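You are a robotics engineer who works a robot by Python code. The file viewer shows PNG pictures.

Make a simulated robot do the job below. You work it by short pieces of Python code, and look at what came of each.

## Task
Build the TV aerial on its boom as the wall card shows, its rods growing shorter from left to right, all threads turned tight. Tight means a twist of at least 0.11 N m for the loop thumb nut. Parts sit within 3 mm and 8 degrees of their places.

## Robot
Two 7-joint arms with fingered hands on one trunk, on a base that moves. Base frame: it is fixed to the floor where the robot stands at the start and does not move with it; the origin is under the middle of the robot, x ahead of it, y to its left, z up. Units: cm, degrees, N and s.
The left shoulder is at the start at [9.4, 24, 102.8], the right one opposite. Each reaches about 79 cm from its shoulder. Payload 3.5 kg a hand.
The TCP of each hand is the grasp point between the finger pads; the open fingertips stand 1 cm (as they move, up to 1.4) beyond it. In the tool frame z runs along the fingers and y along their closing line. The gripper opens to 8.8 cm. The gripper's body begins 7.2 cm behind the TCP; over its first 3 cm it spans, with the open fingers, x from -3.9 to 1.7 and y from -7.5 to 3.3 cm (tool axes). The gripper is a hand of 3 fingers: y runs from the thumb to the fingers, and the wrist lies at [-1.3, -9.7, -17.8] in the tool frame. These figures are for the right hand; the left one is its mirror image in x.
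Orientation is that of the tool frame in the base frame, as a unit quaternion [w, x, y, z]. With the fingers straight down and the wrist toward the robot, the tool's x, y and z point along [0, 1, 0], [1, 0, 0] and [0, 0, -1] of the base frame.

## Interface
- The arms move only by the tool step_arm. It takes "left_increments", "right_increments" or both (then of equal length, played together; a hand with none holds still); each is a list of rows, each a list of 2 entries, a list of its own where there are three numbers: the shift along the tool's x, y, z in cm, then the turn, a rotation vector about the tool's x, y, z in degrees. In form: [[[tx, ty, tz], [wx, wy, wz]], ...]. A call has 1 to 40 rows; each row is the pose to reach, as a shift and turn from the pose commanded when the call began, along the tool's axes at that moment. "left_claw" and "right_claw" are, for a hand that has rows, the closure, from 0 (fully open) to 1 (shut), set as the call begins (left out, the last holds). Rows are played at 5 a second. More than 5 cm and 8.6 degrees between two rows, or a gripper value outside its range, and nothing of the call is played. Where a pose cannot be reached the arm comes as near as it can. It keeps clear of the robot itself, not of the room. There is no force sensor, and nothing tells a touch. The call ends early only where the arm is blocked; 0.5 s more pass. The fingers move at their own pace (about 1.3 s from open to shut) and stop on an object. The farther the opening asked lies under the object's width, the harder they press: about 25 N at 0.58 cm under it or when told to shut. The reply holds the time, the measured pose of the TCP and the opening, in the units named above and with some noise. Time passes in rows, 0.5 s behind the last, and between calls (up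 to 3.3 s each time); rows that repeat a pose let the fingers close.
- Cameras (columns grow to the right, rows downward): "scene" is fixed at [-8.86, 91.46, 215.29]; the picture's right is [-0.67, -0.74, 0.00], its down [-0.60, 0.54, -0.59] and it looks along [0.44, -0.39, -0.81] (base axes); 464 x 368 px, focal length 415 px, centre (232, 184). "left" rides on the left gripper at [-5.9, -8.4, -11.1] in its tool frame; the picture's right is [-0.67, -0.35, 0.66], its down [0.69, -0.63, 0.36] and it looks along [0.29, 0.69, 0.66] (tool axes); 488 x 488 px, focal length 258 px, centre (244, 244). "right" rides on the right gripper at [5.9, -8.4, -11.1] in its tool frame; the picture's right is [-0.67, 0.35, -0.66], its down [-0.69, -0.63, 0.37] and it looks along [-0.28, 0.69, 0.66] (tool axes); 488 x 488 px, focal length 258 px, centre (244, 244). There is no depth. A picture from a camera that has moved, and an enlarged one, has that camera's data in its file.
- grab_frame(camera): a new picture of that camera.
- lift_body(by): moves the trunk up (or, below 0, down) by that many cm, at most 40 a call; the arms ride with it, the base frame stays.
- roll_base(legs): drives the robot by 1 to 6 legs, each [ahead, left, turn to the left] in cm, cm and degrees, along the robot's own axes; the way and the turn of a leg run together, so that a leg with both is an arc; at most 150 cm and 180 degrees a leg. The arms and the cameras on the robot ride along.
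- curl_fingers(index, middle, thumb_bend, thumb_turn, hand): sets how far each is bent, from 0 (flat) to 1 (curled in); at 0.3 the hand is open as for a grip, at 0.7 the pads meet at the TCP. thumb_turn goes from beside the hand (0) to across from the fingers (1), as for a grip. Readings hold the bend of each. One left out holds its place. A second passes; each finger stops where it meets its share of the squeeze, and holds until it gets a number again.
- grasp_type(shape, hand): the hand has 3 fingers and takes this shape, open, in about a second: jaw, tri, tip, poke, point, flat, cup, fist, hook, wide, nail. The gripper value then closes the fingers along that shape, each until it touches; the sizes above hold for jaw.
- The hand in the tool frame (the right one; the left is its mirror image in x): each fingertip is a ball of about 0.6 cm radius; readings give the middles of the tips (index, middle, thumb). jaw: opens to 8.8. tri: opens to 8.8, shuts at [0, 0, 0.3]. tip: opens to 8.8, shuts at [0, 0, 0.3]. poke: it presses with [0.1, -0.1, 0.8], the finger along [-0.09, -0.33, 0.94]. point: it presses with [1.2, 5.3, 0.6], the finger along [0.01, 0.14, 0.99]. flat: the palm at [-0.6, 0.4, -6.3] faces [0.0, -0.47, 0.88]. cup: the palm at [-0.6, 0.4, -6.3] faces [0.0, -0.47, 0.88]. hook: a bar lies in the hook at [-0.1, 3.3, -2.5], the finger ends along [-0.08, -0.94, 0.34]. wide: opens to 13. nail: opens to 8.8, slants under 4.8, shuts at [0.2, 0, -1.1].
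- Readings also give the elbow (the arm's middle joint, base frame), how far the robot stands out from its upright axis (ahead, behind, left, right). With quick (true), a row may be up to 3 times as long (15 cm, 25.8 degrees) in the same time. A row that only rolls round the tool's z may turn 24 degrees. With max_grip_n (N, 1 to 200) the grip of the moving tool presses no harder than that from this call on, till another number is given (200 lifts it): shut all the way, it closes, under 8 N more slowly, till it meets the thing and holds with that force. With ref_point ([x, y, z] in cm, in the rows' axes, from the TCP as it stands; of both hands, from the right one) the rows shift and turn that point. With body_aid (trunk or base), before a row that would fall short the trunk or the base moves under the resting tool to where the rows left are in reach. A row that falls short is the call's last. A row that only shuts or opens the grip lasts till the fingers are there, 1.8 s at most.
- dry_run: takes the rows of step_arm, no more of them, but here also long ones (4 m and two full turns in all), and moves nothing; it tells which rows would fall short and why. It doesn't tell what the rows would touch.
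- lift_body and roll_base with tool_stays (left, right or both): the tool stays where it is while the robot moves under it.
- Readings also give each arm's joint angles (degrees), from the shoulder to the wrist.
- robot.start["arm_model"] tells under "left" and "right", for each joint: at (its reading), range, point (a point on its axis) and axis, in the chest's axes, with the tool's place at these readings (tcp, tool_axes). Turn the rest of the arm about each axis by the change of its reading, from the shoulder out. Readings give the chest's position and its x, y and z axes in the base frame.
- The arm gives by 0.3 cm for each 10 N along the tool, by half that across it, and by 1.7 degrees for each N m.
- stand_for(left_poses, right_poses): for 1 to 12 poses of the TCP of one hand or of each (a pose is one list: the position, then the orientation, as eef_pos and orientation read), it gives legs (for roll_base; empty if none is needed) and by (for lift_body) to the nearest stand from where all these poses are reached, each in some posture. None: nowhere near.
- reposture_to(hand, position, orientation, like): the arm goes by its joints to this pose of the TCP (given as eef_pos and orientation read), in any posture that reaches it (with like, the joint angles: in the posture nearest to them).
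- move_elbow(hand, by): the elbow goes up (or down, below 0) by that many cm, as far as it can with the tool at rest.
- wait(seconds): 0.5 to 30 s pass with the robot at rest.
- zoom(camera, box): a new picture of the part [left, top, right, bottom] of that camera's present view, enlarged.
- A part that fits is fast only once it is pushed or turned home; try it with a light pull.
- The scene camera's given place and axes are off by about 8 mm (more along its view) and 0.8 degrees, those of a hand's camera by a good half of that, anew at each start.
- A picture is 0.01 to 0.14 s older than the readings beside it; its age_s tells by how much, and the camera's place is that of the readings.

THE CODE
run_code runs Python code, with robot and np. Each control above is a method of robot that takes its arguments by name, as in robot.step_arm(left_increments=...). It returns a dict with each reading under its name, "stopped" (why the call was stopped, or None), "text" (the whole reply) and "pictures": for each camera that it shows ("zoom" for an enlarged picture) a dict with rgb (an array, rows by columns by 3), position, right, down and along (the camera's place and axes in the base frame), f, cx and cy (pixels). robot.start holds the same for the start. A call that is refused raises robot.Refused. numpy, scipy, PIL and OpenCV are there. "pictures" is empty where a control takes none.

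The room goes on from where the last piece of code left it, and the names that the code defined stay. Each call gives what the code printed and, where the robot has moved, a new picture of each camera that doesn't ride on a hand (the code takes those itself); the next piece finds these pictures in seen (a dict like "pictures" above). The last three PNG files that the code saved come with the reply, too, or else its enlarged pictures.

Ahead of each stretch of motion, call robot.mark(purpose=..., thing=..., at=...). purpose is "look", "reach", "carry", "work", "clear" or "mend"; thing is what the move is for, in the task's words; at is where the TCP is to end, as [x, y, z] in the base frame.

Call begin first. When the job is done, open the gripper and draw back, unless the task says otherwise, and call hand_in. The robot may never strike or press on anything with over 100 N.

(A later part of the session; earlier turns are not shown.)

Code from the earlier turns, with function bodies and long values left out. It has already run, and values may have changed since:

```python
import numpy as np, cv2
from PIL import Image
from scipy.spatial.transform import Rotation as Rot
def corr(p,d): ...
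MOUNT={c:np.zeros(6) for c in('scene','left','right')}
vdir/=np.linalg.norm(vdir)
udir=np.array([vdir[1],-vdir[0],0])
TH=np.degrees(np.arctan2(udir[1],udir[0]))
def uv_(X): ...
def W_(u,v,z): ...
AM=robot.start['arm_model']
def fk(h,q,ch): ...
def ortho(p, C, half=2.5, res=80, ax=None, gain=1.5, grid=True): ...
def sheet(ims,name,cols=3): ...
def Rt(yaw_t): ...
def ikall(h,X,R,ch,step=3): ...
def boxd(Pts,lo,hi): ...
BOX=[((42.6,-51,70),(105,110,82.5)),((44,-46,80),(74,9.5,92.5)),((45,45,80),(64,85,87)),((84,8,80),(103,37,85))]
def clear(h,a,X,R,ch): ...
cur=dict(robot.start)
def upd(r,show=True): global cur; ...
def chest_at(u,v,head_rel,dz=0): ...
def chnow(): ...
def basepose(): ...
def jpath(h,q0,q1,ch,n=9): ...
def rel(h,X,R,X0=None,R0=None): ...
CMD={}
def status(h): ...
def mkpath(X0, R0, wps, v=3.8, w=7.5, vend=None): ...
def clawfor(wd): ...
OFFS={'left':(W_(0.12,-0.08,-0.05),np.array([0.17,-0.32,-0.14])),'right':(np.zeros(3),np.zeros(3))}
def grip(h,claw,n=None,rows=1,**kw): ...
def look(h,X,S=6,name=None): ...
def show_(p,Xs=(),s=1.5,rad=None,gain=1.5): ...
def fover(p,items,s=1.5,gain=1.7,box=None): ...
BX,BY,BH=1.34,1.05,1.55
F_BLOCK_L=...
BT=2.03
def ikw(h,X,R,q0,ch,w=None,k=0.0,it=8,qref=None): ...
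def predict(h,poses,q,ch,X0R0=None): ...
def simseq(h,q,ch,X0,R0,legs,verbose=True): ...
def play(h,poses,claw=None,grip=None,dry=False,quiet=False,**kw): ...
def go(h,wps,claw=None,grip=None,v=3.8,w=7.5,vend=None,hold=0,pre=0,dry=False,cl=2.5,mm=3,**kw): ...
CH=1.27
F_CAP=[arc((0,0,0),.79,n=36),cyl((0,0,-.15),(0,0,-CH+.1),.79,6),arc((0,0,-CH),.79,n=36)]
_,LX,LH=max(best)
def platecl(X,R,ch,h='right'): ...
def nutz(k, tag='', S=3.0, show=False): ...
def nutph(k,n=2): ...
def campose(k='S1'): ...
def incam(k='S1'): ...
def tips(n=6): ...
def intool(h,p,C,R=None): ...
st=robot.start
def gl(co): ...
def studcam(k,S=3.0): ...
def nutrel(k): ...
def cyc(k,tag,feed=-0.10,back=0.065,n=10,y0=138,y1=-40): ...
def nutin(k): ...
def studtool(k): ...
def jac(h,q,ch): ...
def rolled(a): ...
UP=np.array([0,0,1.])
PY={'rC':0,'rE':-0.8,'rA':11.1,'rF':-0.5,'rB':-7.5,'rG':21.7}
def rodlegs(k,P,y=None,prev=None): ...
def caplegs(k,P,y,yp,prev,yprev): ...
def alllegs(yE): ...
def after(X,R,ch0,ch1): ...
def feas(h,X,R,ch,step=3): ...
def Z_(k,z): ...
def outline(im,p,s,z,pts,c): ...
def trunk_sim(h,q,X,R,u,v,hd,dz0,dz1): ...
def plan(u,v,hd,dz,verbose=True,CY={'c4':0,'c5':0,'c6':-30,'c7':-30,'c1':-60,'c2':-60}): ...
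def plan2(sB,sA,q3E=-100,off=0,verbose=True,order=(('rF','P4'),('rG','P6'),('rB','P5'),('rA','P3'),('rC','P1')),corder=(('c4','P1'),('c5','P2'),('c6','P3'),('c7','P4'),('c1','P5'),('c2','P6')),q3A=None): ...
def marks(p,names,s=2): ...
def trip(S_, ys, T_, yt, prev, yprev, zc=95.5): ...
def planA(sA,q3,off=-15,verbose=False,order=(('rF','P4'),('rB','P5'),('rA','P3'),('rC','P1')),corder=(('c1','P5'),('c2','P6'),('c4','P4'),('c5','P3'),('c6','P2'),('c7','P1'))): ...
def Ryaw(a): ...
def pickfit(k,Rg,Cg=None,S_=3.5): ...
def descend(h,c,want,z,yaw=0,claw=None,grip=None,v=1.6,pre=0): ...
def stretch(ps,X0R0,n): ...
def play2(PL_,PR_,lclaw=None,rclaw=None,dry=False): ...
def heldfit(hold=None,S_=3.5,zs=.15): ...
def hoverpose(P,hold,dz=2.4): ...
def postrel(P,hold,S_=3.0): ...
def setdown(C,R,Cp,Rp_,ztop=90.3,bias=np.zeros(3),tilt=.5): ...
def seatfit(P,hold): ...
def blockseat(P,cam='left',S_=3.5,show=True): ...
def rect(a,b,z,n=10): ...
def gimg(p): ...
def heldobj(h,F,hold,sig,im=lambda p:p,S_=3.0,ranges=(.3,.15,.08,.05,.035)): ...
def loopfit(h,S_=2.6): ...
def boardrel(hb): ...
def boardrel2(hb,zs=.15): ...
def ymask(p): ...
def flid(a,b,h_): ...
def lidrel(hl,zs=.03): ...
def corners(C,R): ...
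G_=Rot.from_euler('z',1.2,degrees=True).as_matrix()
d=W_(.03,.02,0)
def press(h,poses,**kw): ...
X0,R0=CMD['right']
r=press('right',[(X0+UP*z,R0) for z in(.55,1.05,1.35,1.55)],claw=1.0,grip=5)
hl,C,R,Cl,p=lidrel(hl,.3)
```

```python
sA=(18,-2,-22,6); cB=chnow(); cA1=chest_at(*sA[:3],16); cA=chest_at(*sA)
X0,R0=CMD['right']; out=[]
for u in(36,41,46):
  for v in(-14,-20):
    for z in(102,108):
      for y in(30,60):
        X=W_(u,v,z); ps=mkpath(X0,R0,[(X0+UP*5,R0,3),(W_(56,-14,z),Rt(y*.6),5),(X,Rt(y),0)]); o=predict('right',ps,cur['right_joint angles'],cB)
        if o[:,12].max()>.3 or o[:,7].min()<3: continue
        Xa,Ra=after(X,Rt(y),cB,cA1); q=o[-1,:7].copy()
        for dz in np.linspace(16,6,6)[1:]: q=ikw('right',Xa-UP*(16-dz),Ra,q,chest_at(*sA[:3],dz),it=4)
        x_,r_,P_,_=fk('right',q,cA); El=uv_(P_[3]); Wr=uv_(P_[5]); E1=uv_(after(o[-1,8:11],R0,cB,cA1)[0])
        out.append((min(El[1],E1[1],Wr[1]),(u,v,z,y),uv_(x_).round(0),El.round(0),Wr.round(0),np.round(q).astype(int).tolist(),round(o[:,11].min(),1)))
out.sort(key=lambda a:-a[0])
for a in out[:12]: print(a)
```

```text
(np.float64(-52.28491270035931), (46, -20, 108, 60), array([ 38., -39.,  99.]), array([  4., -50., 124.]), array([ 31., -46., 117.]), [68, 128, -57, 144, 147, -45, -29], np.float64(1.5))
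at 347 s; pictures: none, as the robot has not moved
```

```python
Xl=X0+UP*6+W_(-1,-1,0); ql=predict('right',mkpath(X0,R0,[(Xl,R0,0)]),cur['right_joint angles'],cB)[-1,:7]; print(np.round(ql))
cand=[]
for x in(26,30,34):
  for y in(-2,6,14,22):
    for z in(90,96,102,110,120):
      for yaw in(-30,0,30,60,90):
        Rz=Rot.from_euler('z',TH+sA[2],degrees=True).as_matrix(); X=W_(*sA[:2],0)+Rz@np.array([x,-y,z]); R=Rt(yaw)
        if uv_(X)[0]>42: continue
        a=ikall('right',X,R,cA,6)
        if len(a)==0: continue
        a=a[(a[:,5]<0)&(a[:,7]>8)]
        if len(a)==0: continue
        Wr=X+R@np.array([-1.3,-9.7,-17.8]); ok=(uv_(Wr)[1]>-42)&(a[:,8:11]@vdir>-41)&(a[:,8:11]@udir<42)&(clear('right',a,X,R,cA)>3)
        if platecl(X,R,cA)<2: continue
        for r_ in a[ok]: cand.append((np.abs(r_[:7]-ql).max(),x,y,z,yaw,r_,X,R))
cand.sort(key=lambda c:c[0]); print(len(cand))
for c in cand[:14]: print(round(c[0]),c[1:5],np.round(c[5][:8]).astype(int).tolist(),'tcp',uv_(c[6]).round(0),'el',uv_(c[5][8:11]).round(0))
```

```text
[  78.   50.  -76.  130.   77. -106.  125.]
0
at 347 s; pictures: none, as the robot has not moved
```

```python
rng_=np.array(AM['right']['range']); rs_=np.random.default_rng(1)
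def parkcost(q,verbose=False):
    pen=0; info=[]
    for ch,dz in((cA,6),(cA1,16)):
        X,R,P_,_=fk('right',q,ch); El,Wr=P_[3],P_[5]; Sh=P_[1]
        cam=X+R@np.array([5.9,-8.4,-11.1]); s=np.linspace(0,1,5)[:,None]
        arm=np.vstack([Sh+(El-Sh)*s[2:],El+(Wr-El)*s[1:]]); hand=np.vstack([Wr+(X-Wr)*s[1:],[cam]])
        A_=np.array([uv_(a) for a in arm]); H_=np.array([uv_(a) for a in hand])
        pen+=np.maximum(0,-42-A_[:,1]).sum()+np.maximum(0,-44-H_[:,1]).sum()
        if dz==6: pen+=np.maximum(0,A_[:,0]-39).sum()+np.maximum(0,H_[:,0]-41).sum()+np.maximum(0,np.r_[A_[:,1],H_[:,1]]+12).sum()
        pen+=np.maximum(0,96-H_[:,2]).sum()+np.maximum(0,90-A_[:,2]).sum()
        Cc=(np.vstack([arm[2:],hand])-ch[0])@ch[1]; d=boxd(Cc,(-8,-15,-22),(10,15,30)); pen+=np.maximum(0,9-d).sum()
        info.append((uv_(X).round(0),uv_(R[:,2]).round(1),uv_(El).round(0),uv_(Wr).round(0)))
    pen+=np.maximum(0,8-np.minimum(q-rng_[:,0],rng_[:,1]-q)).sum()
    return (pen,info) if verbose else pen*8+np.sqrt((((q-ql)*[1,1,1,1,.5,.5,.4])**2).sum())
from scipy.optimize import minimize
res_=[]
for i in range(8):
    s=minimize(parkcost,ql+rs_.normal(0,35,7),method='Powell',options=dict(maxfev=1200,xtol=.3,ftol=1e-3)); res_.append((s.fun,s.x))
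res_.sort(key=lambda a:a[0])
for f_,q in res_[:5]: print(round(f_),np.round(q).astype(int).tolist(),parkcost(q,True))
```

```text
85 [138, 50, -85, 136, 155, -125, 134] (np.float64(1.5831727907410063), [(array([ 41., -25., 105.]), array([-0.5, -0.4, -0.8]), array([ 36., -42., 132.]), array([ 40., -15., 123.])), (array([ 38., -23., 119.]), array([-0.4, -0.5, -0.8]), array([ 29., -39., 146.]), array([ 35., -13., 136.]))])
87 [135, 46, -14, 109, 77, -106, 125] (np.float64(0.0), [(array([ 41., -14., 158.]), array([ 0.8,  0.6, -0. ]), array([ 35., -41., 132.]), array([ 24., -22., 150.])), (array([ 31., -11., 172.]), array([0.8, 0.6, 0. ]), array([ 29., -39., 146.]), array([ 16., -18., 162.]))])
92 [147, 51, -94, 136, 155, -123, 125] (np.float64(1.3002781558435927), [(array([ 41., -27., 106.]), array([-0.5, -0.5, -0.7]), array([ 33., -41., 135.]), array([ 40., -15., 123.])), (array([ 37., -26., 121.]), array([-0.4, -0.6, -0.7]), array([ 26., -38., 148.]), array([ 35., -13., 137.]))])
93 [162, 63, -61, 105, 61, -106, 158] (np.float64(0.25936133234143455), [(array([ 41., -20., 165.]), array([0.9, 0.1, 0.4]), array([ 23., -42., 138.]), array([ 27., -17., 151.])), (array([ 31., -16., 179.]), array([0.9, 0.2, 0.5]), array([ 16., -39., 151.]), array([ 18., -13., 163.]))])
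93 [161, 62, -52, 98, 75, -106, 127] (np.float64(0.0), [(array([ 41., -20., 165.]), array([1. , 0.1, 0.1]), array([ 23., -42., 138.]), array([ 23., -18., 155.])), (array([ 30., -16., 178.]), array([1. , 0.1, 0.2]), array([ 16., -39., 151.]), array([ 14., -14., 166.]))])
at 347 s; pictures: none, as the robot has not moved
```

```python
print(F_CAP, CH, BX, BY, BT, OFFS, TH)
status('left'); status('right')
ps=robot.grab_frame(camera='scene')['pictures']['scene']
pr=robot.grab_frame(camera='right')['pictures']['right']
pl=robot.grab_frame(camera='left')['pictures']['left']
sheet([show_(ps,s=1.9),],'a.png',1)
sheet([show_(pl,s=1.5),show_(pr,s=1.5)],'b.png',2)
```

```text
[('arc', array([0., 0., 0.]), 0.79, array([0.  , 0.17, 0.35, 0.52, 0.7 , 0.87, 1.05, 1.22, 1.4 , 1.57, 1.75, 1.92, 2.09, 2.27, 2.44, 2.62, 2.79, 2.97, 3.14, 3.32, 3.49, 3.67, 3.84, 4.01, 4.19,
       4.36, 4.54, 4.71, 4.89, 5.06, 5.24, 5.41, 5.59, 5.76, 5.93, 6.11])), ('cyl', array([ 0.  ,  0.  , -0.15]), array([ 0.  ,  0.  , -1.17]), 0.79, 6), ('arc', array([ 0.  ,  0.  , -1.27]), 0.79, array([0.  , 0.17, 0.35, 0.52, 0.7 , 0.87, 1.05, 1.22, 1.4 , 1.57, 1.75, 1.92, 2.09, 2.27, 2.44, 2.62, 2.79, 2.97, 3.14, 3.32, 3.49, 3.67, 3.84, 4.01, 4.19,
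       4.36, 4.54, 4.71, 4.89, 5.06, 5.24, 5.41, 5.59, 5.76, 5.93, 6.11]))] 1.27 1.34 1.05 2.03 {'left': (array([ 0.14, -0.04, -0.05]), array([ 0.17, -0.32, -0.14])), 'right': (array([ 0.04, -0.11,  0.  ]), array([0., 0., 0.]))} 17.168059791310853
t 346.8 left tcp [66.84 46.24 86.15] err [-0.06  0.14  0.15] rot [ 0.39 -0.43  0.16] w 3.13 q [52.3, 89.8, -83.4, 106.9, 45.0, -33.6, 82.3] el [ 37.  59. 122.] tips [[-0.47, 2.19, 0.42], [0.88, 2.16, 0.41], [0.0, -2.3, 0.32]] chestz 120.8
t 346.8 right tcp [59.38 -2.87 92.63] err [-0.01 -0.12 -0.17] rot [-0.1  -0.2   0.05] w 4.06 q [71.6, 45.1, -80.4, 124.1, 64.9, -101.5, 123.1] el [ 46. -32. 115.] tips [[0.53, 2.37, 0.3], [-0.89, 2.32, 0.37], [0.09, -3.33, 0.2]] chestz 120.8
at 347 s; pictures: a.png, b.png
```

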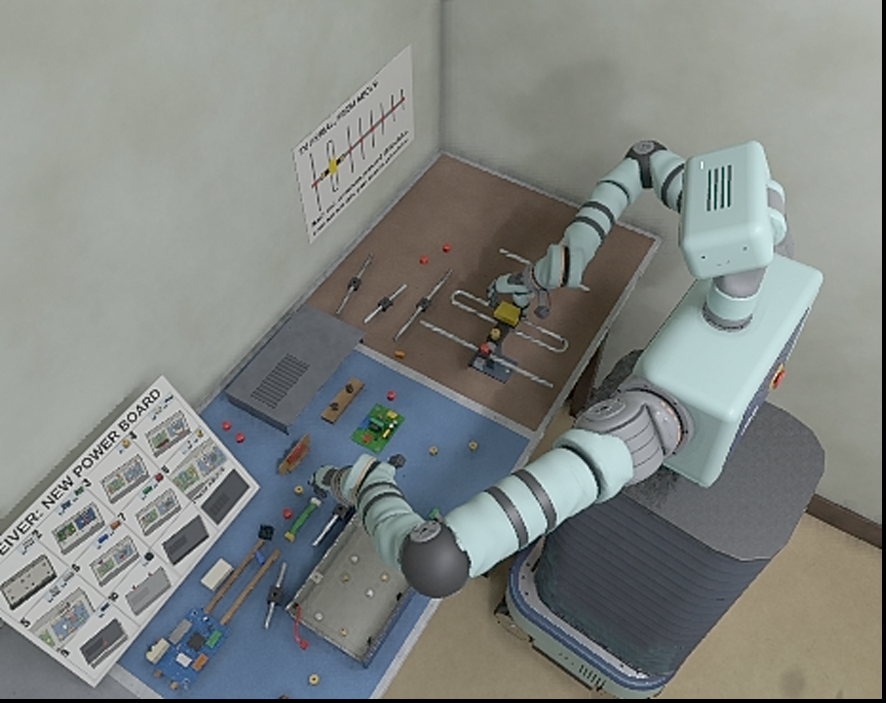

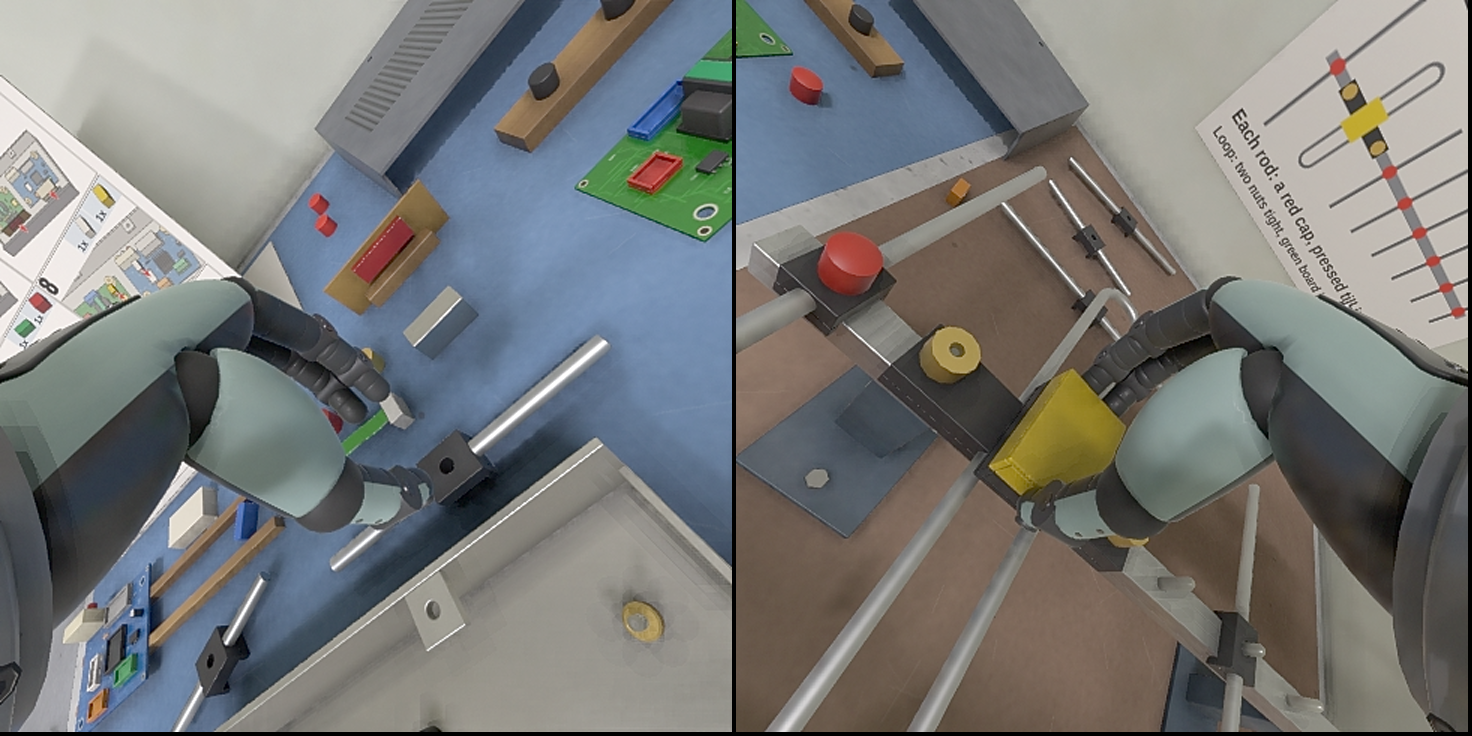

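```python
print(AM['right']['range'])
print(BOX)
print('cA',uv_(cA[0]),'cA1',uv_(cA1[0]))
for qq in ([135,46,-14,109,77,-106,125],[138,50,-85,136,155,-125,134]):
    print(qq,parkcost(np.array(qq,float),True)); jpath('right',ql,qq,chnow(),7)
try:
    for r_ in res_[:10]: print(r_)
except Exception as e: print(e)
```

```text
[[-66.0, 170.0], [-23.0, 147.0], [-147.0, 147.0], [2.0, 144.0], [-164.0, 164.0], [-164.0, 164.0], [-172.0, 172.0]]
[((42.5, -52, 70), (105, 110, 82.2)), ((44, -46, 80), (74, 9.5, 92.5)), ((45, 45, 80), (64, 85, 87)), ((84, 8, 80), (103, 37, 85))]
cA [ 21.29  -3.22 110.3 ] cA1 [ 17.7   -1.77 120.94]
[135, 46, -14, 109, 77, -106, 125] (np.float64(0.0), [(array([ 41., -15., 159.]), array([ 0.8,  0.6, -0. ]), array([ 35., -41., 133.]), array([ 24., -22., 150.])), (array([ 31., -11., 172.]), array([0.8, 0.6, 0. ]), array([ 29., -39., 146.]), array([ 15., -19., 162.]))])
  0.00 tcp [58. -4. 99.] z [ 0. -0. -1.] elbow [ 46. -33. 119.] wrist [ 49.  -5. 117.]
  0.17 tcp [ 64.   0. 112.] z [ 0.3  0.1 -1. ] elbow [ 47. -32. 124.] wrist [ 50.  -3. 126.]
  0.33 tcp [ 65.   3. 126.] z [ 0.5  0.2 -0.8] elbow [ 47. -30. 129.] wrist [ 48.  -2. 136.]
  0.50 tcp [ 62.   5. 140.] z [ 0.6  0.4 -0.7] elbow [ 46. -28. 134.] wrist [ 44.  -2. 145.]
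  0.67 tcp [ 56.   6. 153.] z [ 0.7  0.5 -0.4] elbow [ 45. -27. 139.] wrist [ 37.  -3. 153.]
  0.83 tcp [ 46.   6. 164.] z [ 0.7  0.7 -0.2] elbow [ 42. -25. 143.] wrist [ 29.  -5. 158.]
  1.00 tcp [ 34.   3. 172.] z [0.6 0.8 0. ] elbow [ 39. -24. 146.] wrist [ 21.  -9. 162.]
[138, 50, -85, 136, 155, -125, 134] (np.float64(2.1350283038865285), [(array([ 41., -24., 105.]), array([-0.4, -0.4, -0.8]), array([ 36., -42., 132.]), array([ 40., -15., 123.])), (array([ 38., -23., 119.]), array([-0.3, -0.5, -0.8]), array([ 29., -39., 146.]), array([ 35., -13., 136.]))])
  0.00 tcp [58. -4. 99.] z [ 0. -0. -1.] elbow [ 46. -33. 119.] wrist [ 49.  -5. 117.]
  0.17 tcp [ 57.  -3. 102.] z [-0.  -0.1 -1. ] elbow [ 47. -32. 124.] wrist [ 48.  -3. 121.]
  0.33 tcp [ 55.  -3. 106.] z [-0.1 -0.2 -1. ] elbow [ 47. -30. 129.] wrist [ 47.  -2. 124.]
  0.50 tcp [ 53.  -4. 109.] z [-0.1 -0.3 -1. ] elbow [ 46. -29. 133.] wrist [ 45.  -1. 128.]
  0.67 tcp [ 50.  -5. 113.] z [-0.1 -0.4 -0.9] elbow [ 45. -27. 138.] wrist [ 43.   1. 131.]
  0.83 tcp [ 47.  -5. 116.] z [-0.2 -0.5 -0.9] elbow [ 43. -26. 142.] wrist [ 40.   2. 134.]
  1.00 tcp [ 43.  -7. 119.] z [-0.2 -0.5 -0.8] elbow [ 40. -24. 146.] wrist [ 38.   3. 136.]
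(np.float64(85.35211945513684), array([ 137.53,   50.02,  -85.21,  135.99,  155.3 , -125.41,  134.35]))
(np.float64(86.61069382173672), array([ 134.77,   45.85,  -14.09,  109.5 ,   76.86, -105.51,  125.02]))
(np.float64(92.33298891857667), array([ 147.09,   51.09,  -94.43,  136.  ,  155.02, -122.97,  125.01]))
(np.float64(93.21986067158673), array([ 162.  ,   63.35,  -61.13,  104.63,   61.3 , -106.28,  158.49]))
(np.float64(93.24999974176036), array([ 161.41,   61.79,  -51.59,   97.96,   75.15, -105.51,  127.28]))
(np.float64(98.07343487909048), array([ 154.91,   57.94,  -19.18,  113.41,   76.87, -105.51,  154.66]))
(np.float64(197.41028196942966), array([  67.48,   33.64,  -41.57,  146.76,  115.57, -119.79,  146.  ]))
(np.float64(205.78438429179118), array([ 151.1 ,   52.61, -139.03,  148.17,   96.62,  -82.92,   69.62]))
at 347 s; pictures: none, as the robot has not moved
```

```python
C,R,c,yaw,im=pickfit('rF',Rt(PY['rF']))
Image.fromarray(im).save('a.png')
print(cur['left_fingertips'], CMD['left'][0], uv_(CMD['left'][0]))
```

```text
rF [66.47 46.11 81.82] q 0.77 in tool [-0.11 -0.35  4.11] turn about tool z 0.0
[[-0.47, 2.19, 0.42], [0.88, 2.16, 0.41], [0.0, -2.3, 0.32]] [50.31 63.79 86.  ] [66.9 46.1 86. ]
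at 347 s; pictures: a.png
```

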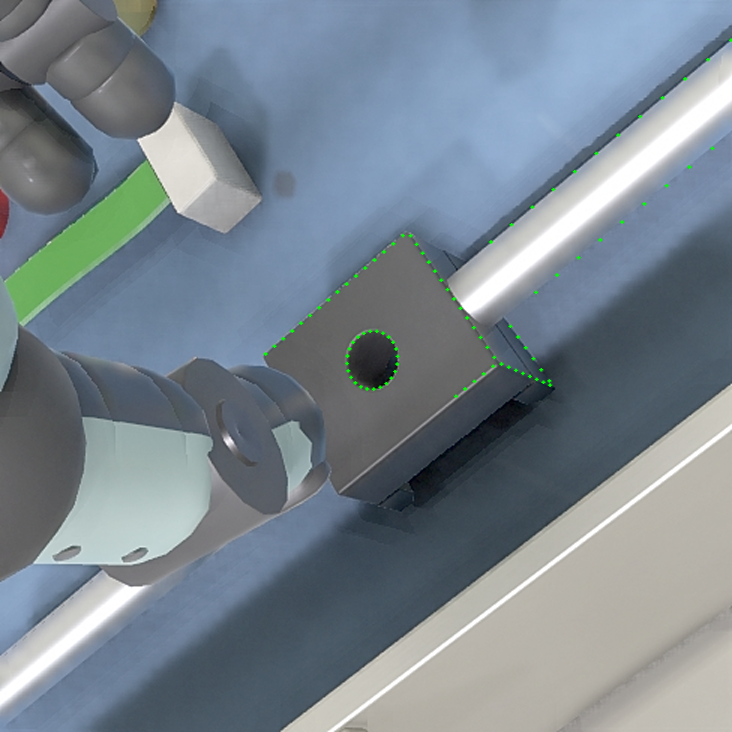

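```python
X0,R0=CMD['left']; d=R0@c-R0@np.array([0.15,-0.28,c[2]]); d[2]=81.58-OFFS['left'][0][2]-X0[2]
PL_=mkpath(X0,R0,[(X0+d*[1,1,.4],R0,0.6),(X0+d,R0,0)],v=1.2)
Xr,Rr=CMD['right']
PR_=[(Xr,Rr)]*2+mkpath(Xr,Rr,[(Xr+UP*7,Rr,0)],v=2.5)
print(uv_(d),len(PL_),len(PR_),play2(PL_,PR_,dry=True))
robot.mark(purpose='reach',thing='rod for the fifth post (right hand lets go of the yellow lid)',at=[float(v) for v in X0+d])
r=play2(PL_,PR_,rclaw=clawfor(6.0))
C,R,c,yaw,im=pickfit('rF',Rt(PY['rF']))
pr=look('right',W_(58.9,-3,92.5),2.0)
sheet([im,show_(pr,s=1.5)],'a.png',2)
```

```text
[-0.07 -0.26 -4.37] 6 7 (7, ['pred q [47, 83, -82, 101, 35, -33, 88] m38 cl19.6 dq2 el[ 39.  58. 118.]', 'pred q [80, 48, -75, 128, 79, -106, 124] m16 cl14.3 dq4 el[ 47. -32. 120.]'], 'every row is in reach\nleft fingertips at the last pose, as now bent (base frame): [[52.5, 63.7, 81.2], [52.1, 65.0, 81.2], [48.0, 62.9, 81.4]]\nright fingertips at the last pose, as now bent (base frame): [[59.7, 15.9, 99.5], [60.0, 14.6, 99.4], [54.4, 13.8, 99.6]]')
t 348.6 left tcp [66.84 45.92 81.66] err [0.01 0.08 0.03] rot [ 0.39 -0.43  0.16] w 3.13 q [46.2, 83.8, -81.2, 101.7, 36.5, -32.3, 87.0] el [ 38.  59. 119.] tips [[-0.47, 2.19, 0.42], [0.88, 2.16, 0.41], [0.0, -2.3, 0.32]] chestz 120.93
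t 348.6 right tcp [59.4  -2.92 99.63] err [ 0.01 -0.18 -0.17] rot [-0.03 -0.11 -0.05] w 6.07 q [80.8, 48.9, -76.3, 128.1, 78.7, -105.2, 124.6] el [ 46. -32. 120.] tips [[0.48, 3.58, 0.38], [-0.88, 3.62, 0.39], [0.02, -3.7, 0.29]] chestz 120.93
rF [66.36 46.08 81.82] q 0.85 in tool [ 0.13 -0.28 -0.3 ] turn about tool z -0.2
at 349 s; pictures: scene, a.png
```

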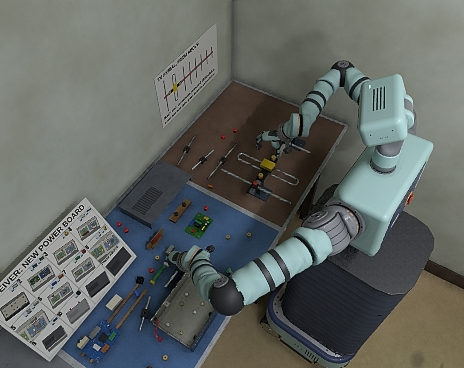

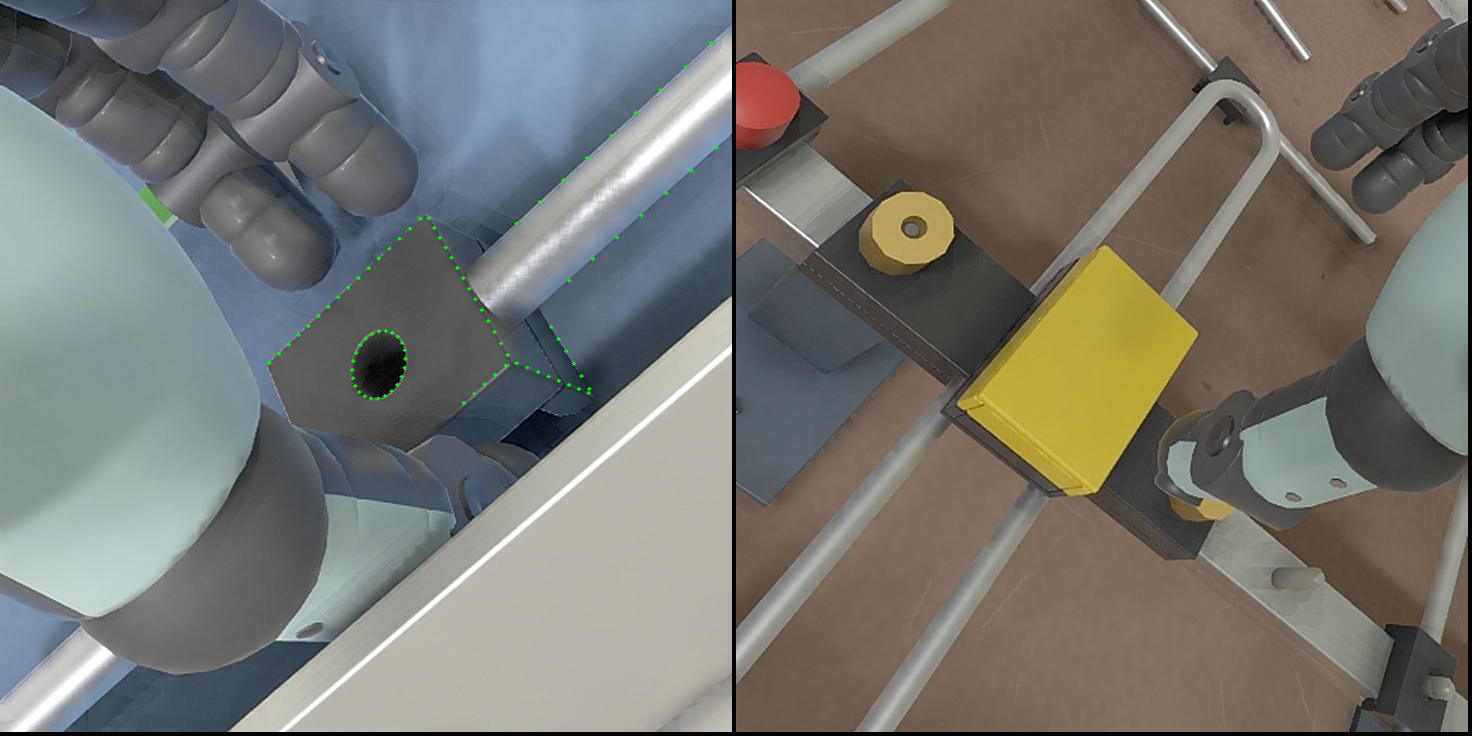

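```python
r=grip('left',1.0,15)
HOLD,p,C,R=heldfit((np.array([.13,-.15,-.3]),np.eye(3)))
Image.fromarray(fover(p,[(F_BLOCK_L,C,R)])).save('a.png')
```

```text
t 349.7 left tcp [66.83 45.93 81.66] err [0.   0.09 0.03] rot [ 0.39 -0.43  0.16] w 1.6 q [46.2, 83.9, -81.2, 101.7, 36.5, -32.3, 87.0] el [ 38.  58. 119.] tips [[-0.48, 1.2, 0.44], [0.89, 1.29, 0.36], [0.04, -1.69, 0.23]] chestz 120.93
held [ 0.18 -0.28 -0.26] turn [-1.4  1.7  0.1] q 0.80
at 350 s; pictures: scene, a.png
```

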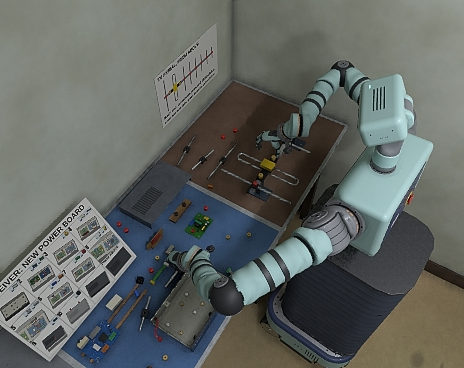

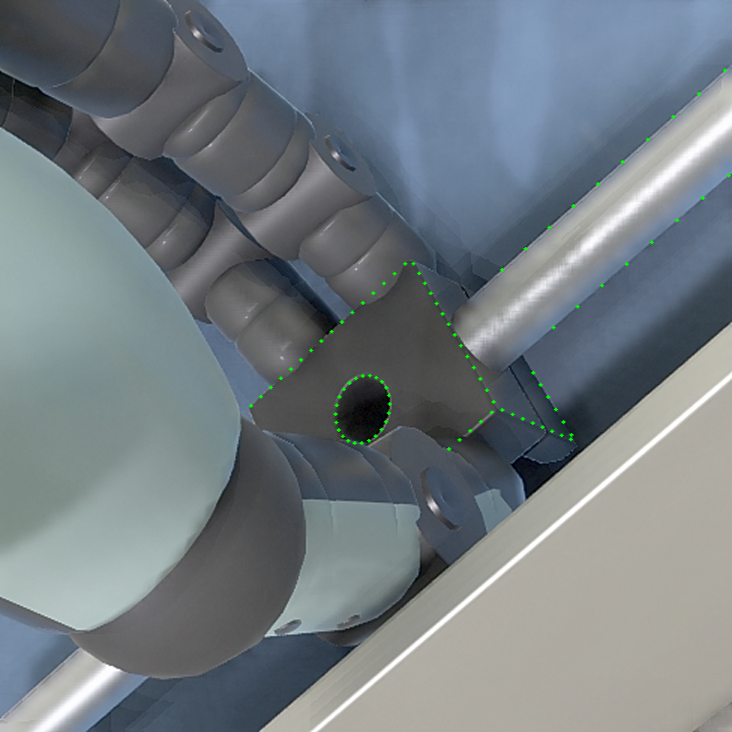

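```python
chB=chnow(); qL=np.array(cur['left_joint angles']); X0,R0=CMD['left']
for up in ([(W_(67.3,46,89),R0,3),(W_(70,42,95),R0,0)],[(W_(67.3,46,89),R0,3),(W_(72,36,95),Rt(-15),0)],[(W_(67.3,46,89),R0,3),(W_(72,30,96),Rt(-25),0)]):
    q,X,R,o=simseq('left',qL,chB,X0,R0,[('lift',up)])
    c1=chest_at(18,-2,-22,16); c0=chest_at(18.07,8.1,-5.5,16)
    X1,R1=after(X,R,c0,c1); print('  after roll',uv_(X1))
    q1=trunk_sim('left',q,X1,R1,18,-2,-22,16,6); print('  after trunk',q1.round(0))
    cA=chest_at(18,-2,-22,6)
    q2,X2,R2,o=simseq('left',q1,cA,X1,R1,[('P4',[(W_(64,-20,97),Rt(-80),6),(Z_('P4',93.7),Rt(-90),0)]),('P6',[(Z_('P6',93.7),Rt(-90),0)])])
for q3 in(-45,-55,-65,-75): print(q3,planA((18,-2,-22,6),q3))
```

```text
lift     n 6 q [66, 91, -82, 111, 66, -47, 75] m33 cl21.1 err0.0 dq7 |q6|min 33 el [ 39.  58. 125.]
  after roll [77.42 15.76 95.  ]
  after trunk [ 80. 107. -74. 123.  87. -58.  68.]
P4       n16 q [99, 28, -72, 89, 97, -64, 34] m17 cl13.2 err0.0 dq6 |q6|min 58 el [ 64.   6. 111.]
P6       n 5 q [106, -2, -67, 40, 105, -65, 11] m21 cl12.6 err0.0 dq13 |q6|min 64 el [ 55.  -7. 111.]
lift     n 7 q [71, 83, -84, 107, 72, -43, 60] m35 cl21.2 err0.0 dq8 |q6|min 33 el [ 42.  56. 124.]
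  after roll [77.63  9.43 95.  ]
  after trunk [ 86.  99. -77. 120.  91. -56.  56.]
P4       n14 q [101, 29, -75, 89, 98, -61, 33] m21 cl14.0 err0.0 dq7 |q6|min 56 el [ 64.   6. 112.]
P6       n 5 q [107, -2, -69, 40, 108, -64, 11] m21 cl13.1 err0.0 dq13 |q6|min 61 el [ 55.  -7. 111.]
lift     n 8 q [75, 78, -84, 108, 75, -44, 53] m34 cl21.3 err0.0 dq8 |q6|min 33 el [ 45.  54. 124.]
  after roll [75.93  3.68 96.  ]
  after trunk [ 91.  92. -78. 120.  94. -57.  53.]
P4       n12 q [102, 29, -76, 89, 99, -60, 33] m23 cl14.3 err0.0 dq7 |q6|min 58 el [ 64.   6. 113.]
P6       n 5 q [107, -2, -70, 40, 109, -63, 11] m21 cl13.3 err0.0 dq13 |q6|min 60 el [ 55.  -7. 111.]
-45 m0 cl0.4 err28.1 dq35 q4min 31
-55 m0 cl0.8 err4.7 dq21 q4min 20
-65 m0 cl4.5 err5.1 dq17 q4min 21
-75 m0 cl7.5 err5.1 dq17 q4min 21
at 350 s; pictures: none, as the robot has not moved
```

```python
print(planA((18,-2,-22,6),-67,verbose=True,order=(('rG','P6'),('rB','P5'),('rA','P3'),('rC','P1'))))
```

```text
rG       n34 q [130, 138, -147, 62, 131, -32, -15] m0 cl11.6 err6.6 dq17 |q6|min 30 el [ 37.  46. 112.]
P6       n34 q [100, -5, -62, 38, 97, -64, 10] m0 cl9.8 err6.5 dq17 |q6|min 30 el [ 54.  -7. 108.]
rB       n20 q [76, 64, -76, 90, 67, -68, 92] m19 cl10.1 err0.0 dq13 |q6|min 66 el [ 64.  27. 108.]
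P5       n18 q [95, 13, -67, 69, 93, -66, 26] m36 cl9.0 err0.0 dq9 |q6|min 66 el [ 61.  -0. 107.]
rA       n20 q [84, 45, -79, 53, 74, -70, 91] m36 cl6.1 err0.0 dq9 |q6|min 68 el [ 65.  17. 106.]
P3       n19 q [88, 37, -69, 104, 90, -66, 37] m37 cl7.6 err0.0 dq9 |q6|min 66 el [ 65.  12. 107.]
rC       n18 q [83, 60, -84, 104, 69, -86, 122] m28 cl8.9 err0.0 dq8 |q6|min 67 el [ 65.  24. 109.]
P1       n18 q [82, 62, -69, 127, 91, -60, 34] m17 cl10.3 err0.0 dq7 |q6|min 60 el [ 64.  25. 110.]
c1       n13 q [82, 43, -73, 65, 84, -51, 35] m17 cl5.1 err0.0 dq8 |q6|min 51 el [ 65.  16. 105.]
P5       n15 q [100, 15, -74, 73, 90, -64, 42] m38 cl6.5 err0.0 dq5 |q6|min 53 el [ 61.  -0. 110.]
c2       n14 q [84, 34, -73, 59, 85, -52, 31] m38 cl4.8 err0.0 dq4 |q6|min 52 el [ 65.  11. 105.]
P6       n15 q [104, -2, -69, 44, 97, -62, 23] m21 cl6.1 err0.0 dq7 |q6|min 54 el [ 55.  -7. 110.]
c4       n23 q [72, 106, -95, 128, 42, -45, 101] m7 cl12.7 err0.0 dq14 |q6|min 45 el [ 51.  42. 117.]
P4       n20 q [99, 27, -77, 92, 86, -64, 54] m5 cl12.5 err0.0 dq11 |q6|min 45 el [ 64.   6. 111.]
c5       n27 q [80, 115, -118, 93, 67, -39, 109] m0 cl14.1 err2.1 dq10 |q6|min 39 el [ 46.  43. 119.]
P3       n26 q [99, 39, -79, 108, 82, -65, 64] m0 cl13.4 err2.9 dq9 |q6|min 42 el [ 65.  11. 113.]
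c6       n25 q [65, 87, -89, 51, 122, -31, 18] m15 cl15.0 err0.0 dq10 |q6|min 31 el [ 57.  38. 111.]
P2       n24 q [97, 50, -80, 122, 79, -67, 73] m11 cl14.0 err0.0 dq11 |q6|min 33 el [ 66.  17. 113.]
c7       n24 q [65, 71, -79, 21, 131, -44, 4] m13 cl14.4 err0.0 dq16 |q6|min 44 el [ 61.  32. 106.]
P1       n23 q [95, 62, -81, 134, 76, -68, 80] m7 cl15.2 err0.0 dq15 |q6|min 44 el [ 65.  23. 114.]
m0 cl4.8 err6.6 dq17 q4min 21
at 350 s; pictures: none, as the robot has not moved
```

```python
cA=chest_at(18,-2,-22,6)
print('shoulder',uv_(cA[0]+cA[1]@np.array([3.67,23.5,2])))
for k,y,z in(('rG',21.7,81.6),('rG',21.7,90),('c5',50,81.5),('c4',0,81.5)):
    a=ikall('left',Z_(k,z),Rt(y),cA,8); cl=clear('left',a,Z_(k,z),Rt(y),cA)
    s=(a[:,5]<0)&(a[:,2]<0)
    print(k,z)
    for row,c_ in zip(a[s],cl[s]): print('   ',row[:8].round(0),uv_(row[8:]).round(0),round(c_,1))
```

```text
shoulder [ 33.81  17.07 111.49]
rG 81.6
    [ -66.  114.  -16.   64. -104.  -34.  -84.    0.] [ 48.  43. 118.] 17.3
    [ -58.  113.  -22.   65. -107.  -32.  -84.    8.] [ 47.  43. 118.] 17.3
    [ -50.  113.  -29.   65. -108.  -32.  -84.   16.] [ 47.  43. 118.] 17.3
    [ -42.  112.  -36.   66. -110.  -31.  -83.   24.] [ 47.  43. 118.] 17.3
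    [ -34.  112.  -44.   66. -111.  -31.  -83.   32.] [ 47.  43. 118.] 17.3
    [ -26.  112.  -51.   67. -112.  -31.  -83.   35.] [ 47.  43. 118.] 17.3
    [ -18.  112.  -58.   67. -113.  -30.  -83.   35.] [ 47.  43. 118.] 17.3
    [ -10.  112.  -66.   67. -113.  -30.  -83.   35.] [ 47.  44. 118.] 17.3
    [  -2.  112.  -74.   68. -114.  -30.  -83.   35.] [ 47.  44. 118.] 17.3
    [   6.  112.  -81.   68. -115.  -30.  -83.   35.] [ 47.  44. 118.] 17.3
    [  14.  112.  -89.   68. -116.  -30.  -83.   35.] [ 47.  44. 118.] 17.3
    [  22.  112.  -96.   68. -117.  -30.  -82.   35.] [ 47.  44. 118.] 17.3
    [  30.  112. -104.   68. -118.  -29.  -82.   35.] [ 47.  44. 118.] 17.3
    [  38.  112. -111.   67. -119.  -29.  -82.   35.] [ 47.  44. 118.] 17.3
    [  46.  112. -119.   67. -121.  -29.  -82.   28.] [ 46.  44. 118.] 17.3
    [  54.  112. -126.   67. -122.  -29.  -81.   21.] [ 46.  44. 118.] 17.3
    [  62.  112. -134.   66. -123.  -29.  -81.   13.] [ 46.  44. 118.] 17.3
    [  70.  112. -141.   66. -124.  -29.  -81.    6.] [ 46.  44. 118.] 17.3
    [ 142.  147. -144.   61.  109.  -45.   -5.    0.] [ 36.  46. 107.] 12.2
rG 90
    [-66. 134. -50.  69. -69. -63. -73.   0.] [ 54.  37. 120.] 17.3
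    [-58. 131. -51.  70. -76. -58. -74.   8.] [ 53.  37. 121.] 17.3
    [-50. 129. -54.  70. -82. -54. -75.  16.] [ 52.  38. 122.] 17.3
    [-42. 128. -57.  70. -89. -50. -76.  19.] [ 51.  39. 122.] 17.3
    [-34. 126. -60.  71. -94. -47. -76.  21.] [ 50.  39. 123.] 17.3
    [ -26.  125.  -64.   71. -100.  -44.  -75.   22.] [ 49.  40. 123.] 17.3
    [ -18.  125.  -69.   71. -105.  -42.  -75.   22.] [ 48.  40. 123.] 17.3
    [ -10.  124.  -73.   71. -110.  -40.  -74.   23.] [ 48.  41. 123.] 17.3
    [  -2.  123.  -78.   72. -116.  -38.  -72.   24.] [ 47.  41. 123.] 17.3
    [   6.  123.  -83.   72. -121.  -36.  -71.   24.] [ 46.  41. 123.] 17.3
    [  14.  123.  -88.   72. -126.  -35.  -69.   24.] [ 46.  42. 123.] 17.3
    [  22.  123.  -93.   72. -132.  -33.  -66.   24.] [ 45.  42. 123.] 17.3
    [  30.  123.  -98.   72. -138.  -32.  -64.   24.] [ 44.  42. 123.] 17.3
    [  38.  124. -103.   71. -144.  -31.  -60.   20.] [ 44.  43. 123.] 17.3
    [  46.  124. -108.   71. -151.  -30.  -57.   13.] [ 43.  43. 123.] 17.3
    [  54.  125. -113.   71. -159.  -29.  -52.    5.] [ 42.  43. 123.] 17.3
    [  86.  130. -127.   70.  163.  -31.  -27.    1.] [ 39.  45. 120.] 17.3
    [  94.  132. -129.   69.  152.  -33.  -20.   12.] [ 38.  45. 119.] 17.3
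    [ 102.  134. -130.   69.  142.  -36.  -13.   13.] [ 37.  46. 118.] 17.3
    [ 110.  137. -131.   69.  132.  -40.   -7.   10.] [ 36.  46. 116.] 17.3
    [ 118.  140. -130.   68.  123.  -46.   -2.    7.] [ 35.  46. 114.] 17.3
    [ 126.  144. -128.   68.  115.  -52.    2.    3.] [ 34.  46. 112.] 17.3
    [ 134.  147. -126.   68.  107.  -59.    5.    0.] [ 34.  46. 109.] 16.7
c5 81.5
    [-50. 138. -22.  89.  29.  -8. 169.   3.] [ 55.  33. 122.] 17.3
    [-42. 130. -20.  89.  61. -15. 132.  17.] [ 53.  37. 122.] 17.3
    [-34. 124. -21.  90.  68. -22. 122.  23.] [ 51.  39. 122.] 17.3
    [-26. 121. -24.  90.  70. -26. 117.  26.] [ 50.  40. 121.] 17.3
    [-18. 118. -30.  91.  70. -29. 115.  29.] [ 49.  41. 121.] 17.3
    [-10. 117. -36.  91.  70. -31. 114.  30.] [ 49.  41. 121.] 17.3
    [ -2. 116. -42.  92.  70. -32. 113.  31.] [ 48.  42. 120.] 17.3
    [  6. 115. -49.  92.  70. -34. 113.  32.] [ 48.  42. 120.] 17.3
    [ 14. 115. -57.  93.  70. -34. 112.  32.] [ 48.  42. 120.] 17.3
    [ 22. 115. -64.  93.  70. -35. 112.  32.] [ 48.  43. 120.] 17.3
    [ 30. 114. -71.  93.  69. -36. 111.  33.] [ 47.  43. 120.] 17.3
    [ 38. 114. -79.  93.  69. -36. 111.  33.] [ 47.  43. 120.] 17.3
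    [ 46. 114. -86.  93.  69. -37. 111.  33.] [ 47.  43. 119.] 17.3
    [ 54. 114. -94.  93.  68. -37. 110.  33.] [ 47.  43. 119.] 17.3
    [  62.  114. -101.   93.   68.  -38.  110.   33.] [ 47.  43. 119.] 17.3
    [  70.  114. -109.   93.   68.  -38.  109.   33.] [ 47.  43. 119.] 17.3
    [  78.  115. -116.   93.   67.  -39.  109.   31.] [ 46.  43. 119.] 17.3
    [  86.  115. -123.   93.   67.  -40.  108.   24.] [ 46.  43. 119.] 17.3
    [  94.  115. -130.   92.   67.  -40.  108.   17.] [ 46.  44. 118.] 17.3
    [ 102.  116. -137.   92.   67.  -41.  107.   10.] [ 46.  44. 118.] 17.3
    [ 110.  117. -144.   92.   66.  -43.  106.    3.] [ 45.  44. 118.] 17.3
c4 81.5
    [  6.  93. -18. 127.  56. -67. 100.  17.] [ 48.  44. 110.] 15.7
    [ 14.  98. -29. 128.  54. -63. 104.  16.] [ 49.  43. 112.] 17.3
    [ 22. 101. -38. 128.  53. -61. 106.  16.] [ 50.  43. 114.] 17.3
    [ 30. 102. -48. 129.  51. -60. 108.  15.] [ 50.  42. 114.] 17.3
    [ 38. 103. -57. 129.  50. -59. 109.  15.] [ 51.  42. 115.] 17.3
    [ 46. 103. -66. 129.  49. -58. 111.  15.] [ 51.  42. 116.] 17.3
    [ 54. 104. -74. 130.  48. -58. 111.  14.] [ 51.  42. 116.] 17.3
    [ 62. 104. -83. 130.  47. -57. 112.  14.] [ 51.  42. 116.] 17.3
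    [ 70. 104. -92. 130.  46. -56. 113.  14.] [ 51.  41. 117.] 17.3
    [  78.  104. -101.  130.   45.  -56.  114.   14.] [ 52.  41. 117.] 17.3
    [  86.  104. -110.  130.   44.  -55.  115.   14.] [ 52.  41. 117.] 17.3
    [  94.  103. -119.  129.   43.  -55.  116.   15.] [ 52.  41. 118.] 17.3
    [ 102.  103. -128.  129.   42.  -54.  118.   15.] [ 52.  40. 118.] 17.3
    [ 110.  101. -137.  129.   40.  -53.  119.   10.] [ 53.  40. 119.] 17.3
    [ 118.  100. -146.  128.   38.  -52.  122.    1.] [ 53.  39. 120.] 17.3
at 350 s; pictures: none, as the robot has not moved
```

```python
print(cur['text'])
print(st['text'][:1500])
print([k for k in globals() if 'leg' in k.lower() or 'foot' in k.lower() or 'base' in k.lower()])
ps=robot.zoom(camera='scene',box=[230,150,464,368])['pictures']['zoom']
Image.fromarray(show_(ps,s=2.0,gain=1.7)).save('a.png')
```

```text
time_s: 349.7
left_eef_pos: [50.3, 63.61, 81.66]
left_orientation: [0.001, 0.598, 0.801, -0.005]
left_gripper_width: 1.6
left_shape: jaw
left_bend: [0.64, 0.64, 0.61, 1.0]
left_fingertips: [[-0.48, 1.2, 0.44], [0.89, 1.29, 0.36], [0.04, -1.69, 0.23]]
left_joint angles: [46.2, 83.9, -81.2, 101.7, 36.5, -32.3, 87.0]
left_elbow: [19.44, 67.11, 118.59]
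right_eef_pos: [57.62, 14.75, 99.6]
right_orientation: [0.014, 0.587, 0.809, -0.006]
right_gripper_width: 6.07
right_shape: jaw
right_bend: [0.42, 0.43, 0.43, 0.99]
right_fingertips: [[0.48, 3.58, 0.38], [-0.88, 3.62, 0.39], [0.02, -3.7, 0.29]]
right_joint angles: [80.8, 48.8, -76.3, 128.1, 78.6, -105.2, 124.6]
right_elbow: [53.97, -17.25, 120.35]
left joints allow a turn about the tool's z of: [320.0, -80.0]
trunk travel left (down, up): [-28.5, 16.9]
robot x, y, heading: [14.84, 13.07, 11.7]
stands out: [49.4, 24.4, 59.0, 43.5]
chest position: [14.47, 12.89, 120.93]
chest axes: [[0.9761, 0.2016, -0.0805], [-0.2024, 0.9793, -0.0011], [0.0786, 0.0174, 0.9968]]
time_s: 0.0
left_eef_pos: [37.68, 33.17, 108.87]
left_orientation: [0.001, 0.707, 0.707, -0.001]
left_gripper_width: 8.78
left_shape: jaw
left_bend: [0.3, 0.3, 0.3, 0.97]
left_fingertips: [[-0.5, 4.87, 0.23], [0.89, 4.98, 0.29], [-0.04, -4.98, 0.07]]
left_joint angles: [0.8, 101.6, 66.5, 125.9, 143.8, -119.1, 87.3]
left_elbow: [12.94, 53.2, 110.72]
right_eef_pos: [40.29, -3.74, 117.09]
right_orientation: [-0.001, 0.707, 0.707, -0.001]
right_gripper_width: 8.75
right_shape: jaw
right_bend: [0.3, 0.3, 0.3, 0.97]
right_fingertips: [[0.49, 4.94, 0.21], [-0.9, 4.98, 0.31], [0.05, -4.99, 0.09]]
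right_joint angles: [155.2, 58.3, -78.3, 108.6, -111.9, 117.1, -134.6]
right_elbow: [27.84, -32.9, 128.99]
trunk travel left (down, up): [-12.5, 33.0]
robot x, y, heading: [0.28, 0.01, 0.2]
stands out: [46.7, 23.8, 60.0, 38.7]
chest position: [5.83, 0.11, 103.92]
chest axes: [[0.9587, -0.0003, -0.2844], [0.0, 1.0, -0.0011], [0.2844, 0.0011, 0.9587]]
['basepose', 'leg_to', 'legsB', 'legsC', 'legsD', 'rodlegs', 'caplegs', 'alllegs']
at 350 s; pictures: a.png
```

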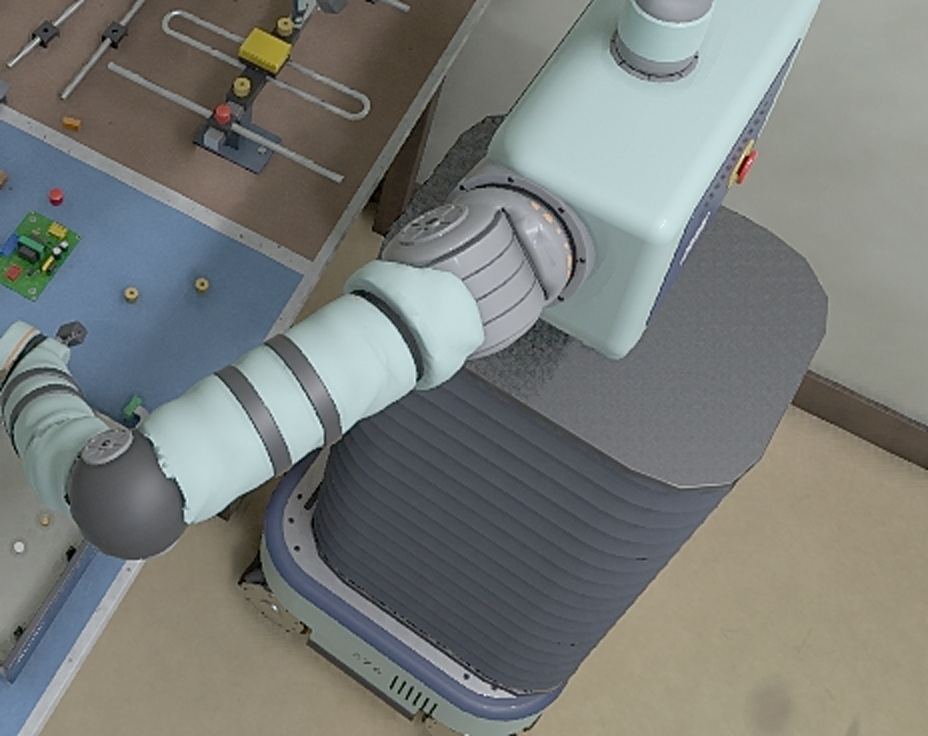

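```python
print(MOUNT.keys())
pz=corr(ps,MOUNT['scene'])
def bp(p,px,z):
    d=p['along']+p['right']*(px[0]-p['cx'])/p['f']+p['down']*(px[1]-p['cy'])/p['f']; return p['position']+d*(z-p['position'][2])/d[2]
ch=chnow(); P,h=basepose(); Rz=Rot.from_euler('z',h,degrees=True).as_matrix()
for z in(95,97,99):
    print(z,[np.round((bp(pz,np.array(a)/2.0,z)-P)@Rz,1)[:2].tolist() for a in[(468,372),(640,478),(680,488),(735,484),(770,455),(828,335),(826,295),(790,252),(725,210),(505,115),(470,122),(385,235)]])
for z in(20,25):
    print(z,[np.round((bp(pz,np.array(a)/2.0,z)-P)@Rz,1)[:2].tolist() for a in[(300,470),(270,505),(263,535),(275,575),(305,605),(480,712),(520,722),(550,705)]])
print([np.round((bp(pz,np.array(a)/2.0,5)-P)@Rz,1)[:2].tolist() for a in[(238,583),(305,635)]])
```

```text
dict_keys(['scene', 'left', 'right'])
95 [[3.3, 16.0], [-14.2, 15.9], [-17.5, 14.6], [-21.3, 11.3], [-22.7, 6.7], [-22.5, -8.3], [-20.7, -12.5], [-16.0, -15.1], [-8.8, -15.9], [15.0, -13.1], [17.5, -10.0], [17.5, 7.7]]
97 [[3.1, 17.1], [-14.1, 17.0], [-17.3, 15.7], [-21.1, 12.4], [-22.5, 8.0], [-22.2, -6.8], [-20.5, -10.9], [-15.9, -13.5], [-8.8, -14.2], [14.6, -11.5], [17.1, -8.5], [17.1, 8.9]]
99 [[3.0, 18.2], [-14.0, 18.1], [-17.2, 16.8], [-20.8, 13.6], [-22.2, 9.2], [-22.0, -5.3], [-20.3, -9.3], [-15.7, -11.9], [-8.7, -12.6], [14.2, -9.9], [16.7, -7.0], [16.6, 10.1]]
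20 [[22.1, 3.8], [22.6, 10.8], [21.0, 15.1], [16.4, 18.8], [10.8, 19.7], [-15.4, 17.6], [-20.2, 15.5], [-22.3, 11.2]]
25 [[21.3, 5.7], [21.8, 12.6], [20.2, 16.8], [15.8, 20.4], [10.3, 21.3], [-15.2, 19.2], [-19.9, 17.2], [-22.0, 13.0]]
[[22.0, 18.3], [9.8, 18.6]]
at 350 s; pictures: none, as the robot has not moved
```

```python
X0,R0=CMD['left']
wps=[(X0+UP*7+udir*.4,R0,3),(W_(72,37,97),Rt(-15),0)]
print(go('left',wps,dry=True))
robot.mark(purpose='carry',thing='rod for the fifth post',at=[float(v) for v in wps[-1][0]])
r=go('left',wps,v=3.0)
HOLD,p,C,R=heldfit(HOLD)
qp=np.array([135,46,-14,109,77,-106,125.]); Xp,Rp=fk('right',qp,chnow())[:2]
jpath('right',cur['right_joint angles'],qp,chnow(),5)
Image.fromarray(fover(p,[(F_BLOCK_L,C,R)])).save('a.png')
```

```text
(7, 'pred q [73, 86, -84, 107, 77, -44, 56] m35 cl21.2 dq8 el[ 41.  56. 125.]', 'every row is in reach')
t 351.9 left tcp [71.96 37.12 97.09] err [-0.04  0.12  0.09] rot [ 0.25 -0.56 -0.1 ] w 1.32 q [72.4, 86.6, -83.5, 108.2, 77.0, -43.6, 55.6] el [ 41.  57. 125.] tips [[-0.48, 1.2, 0.44], [1.07, 1.23, 0.29], [0.04, -1.69, 0.23]] chestz 120.99
held [ 0.2  -0.32 -0.26] turn [-0.5  2.3 -0.8] q 0.85
  0.00 tcp [ 59.  -3. 100.] z [ 0. -0. -1.] elbow [ 46. -32. 120.] wrist [ 49.  -4. 118.]
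  0.25 tcp [ 65.   2. 120.] z [ 0.4  0.2 -0.9] elbow [ 47. -30. 128.] wrist [ 50.  -2. 132.]
  0.50 tcp [ 62.   6. 141.] z [ 0.6  0.4 -0.7] elbow [ 46. -28. 135.] wrist [ 44.  -1. 146.]
  0.75 tcp [ 50.   7. 159.] z [ 0.7  0.6 -0.3] elbow [ 43. -26. 141.] wrist [ 33.  -4. 156.]
  1.00 tcp [ 33.   3. 172.] z [0.6 0.8 0. ] elbow [ 39. -24. 147.] wrist [ 20.  -9. 162.]
at 352 s; pictures: scene, a.png
```

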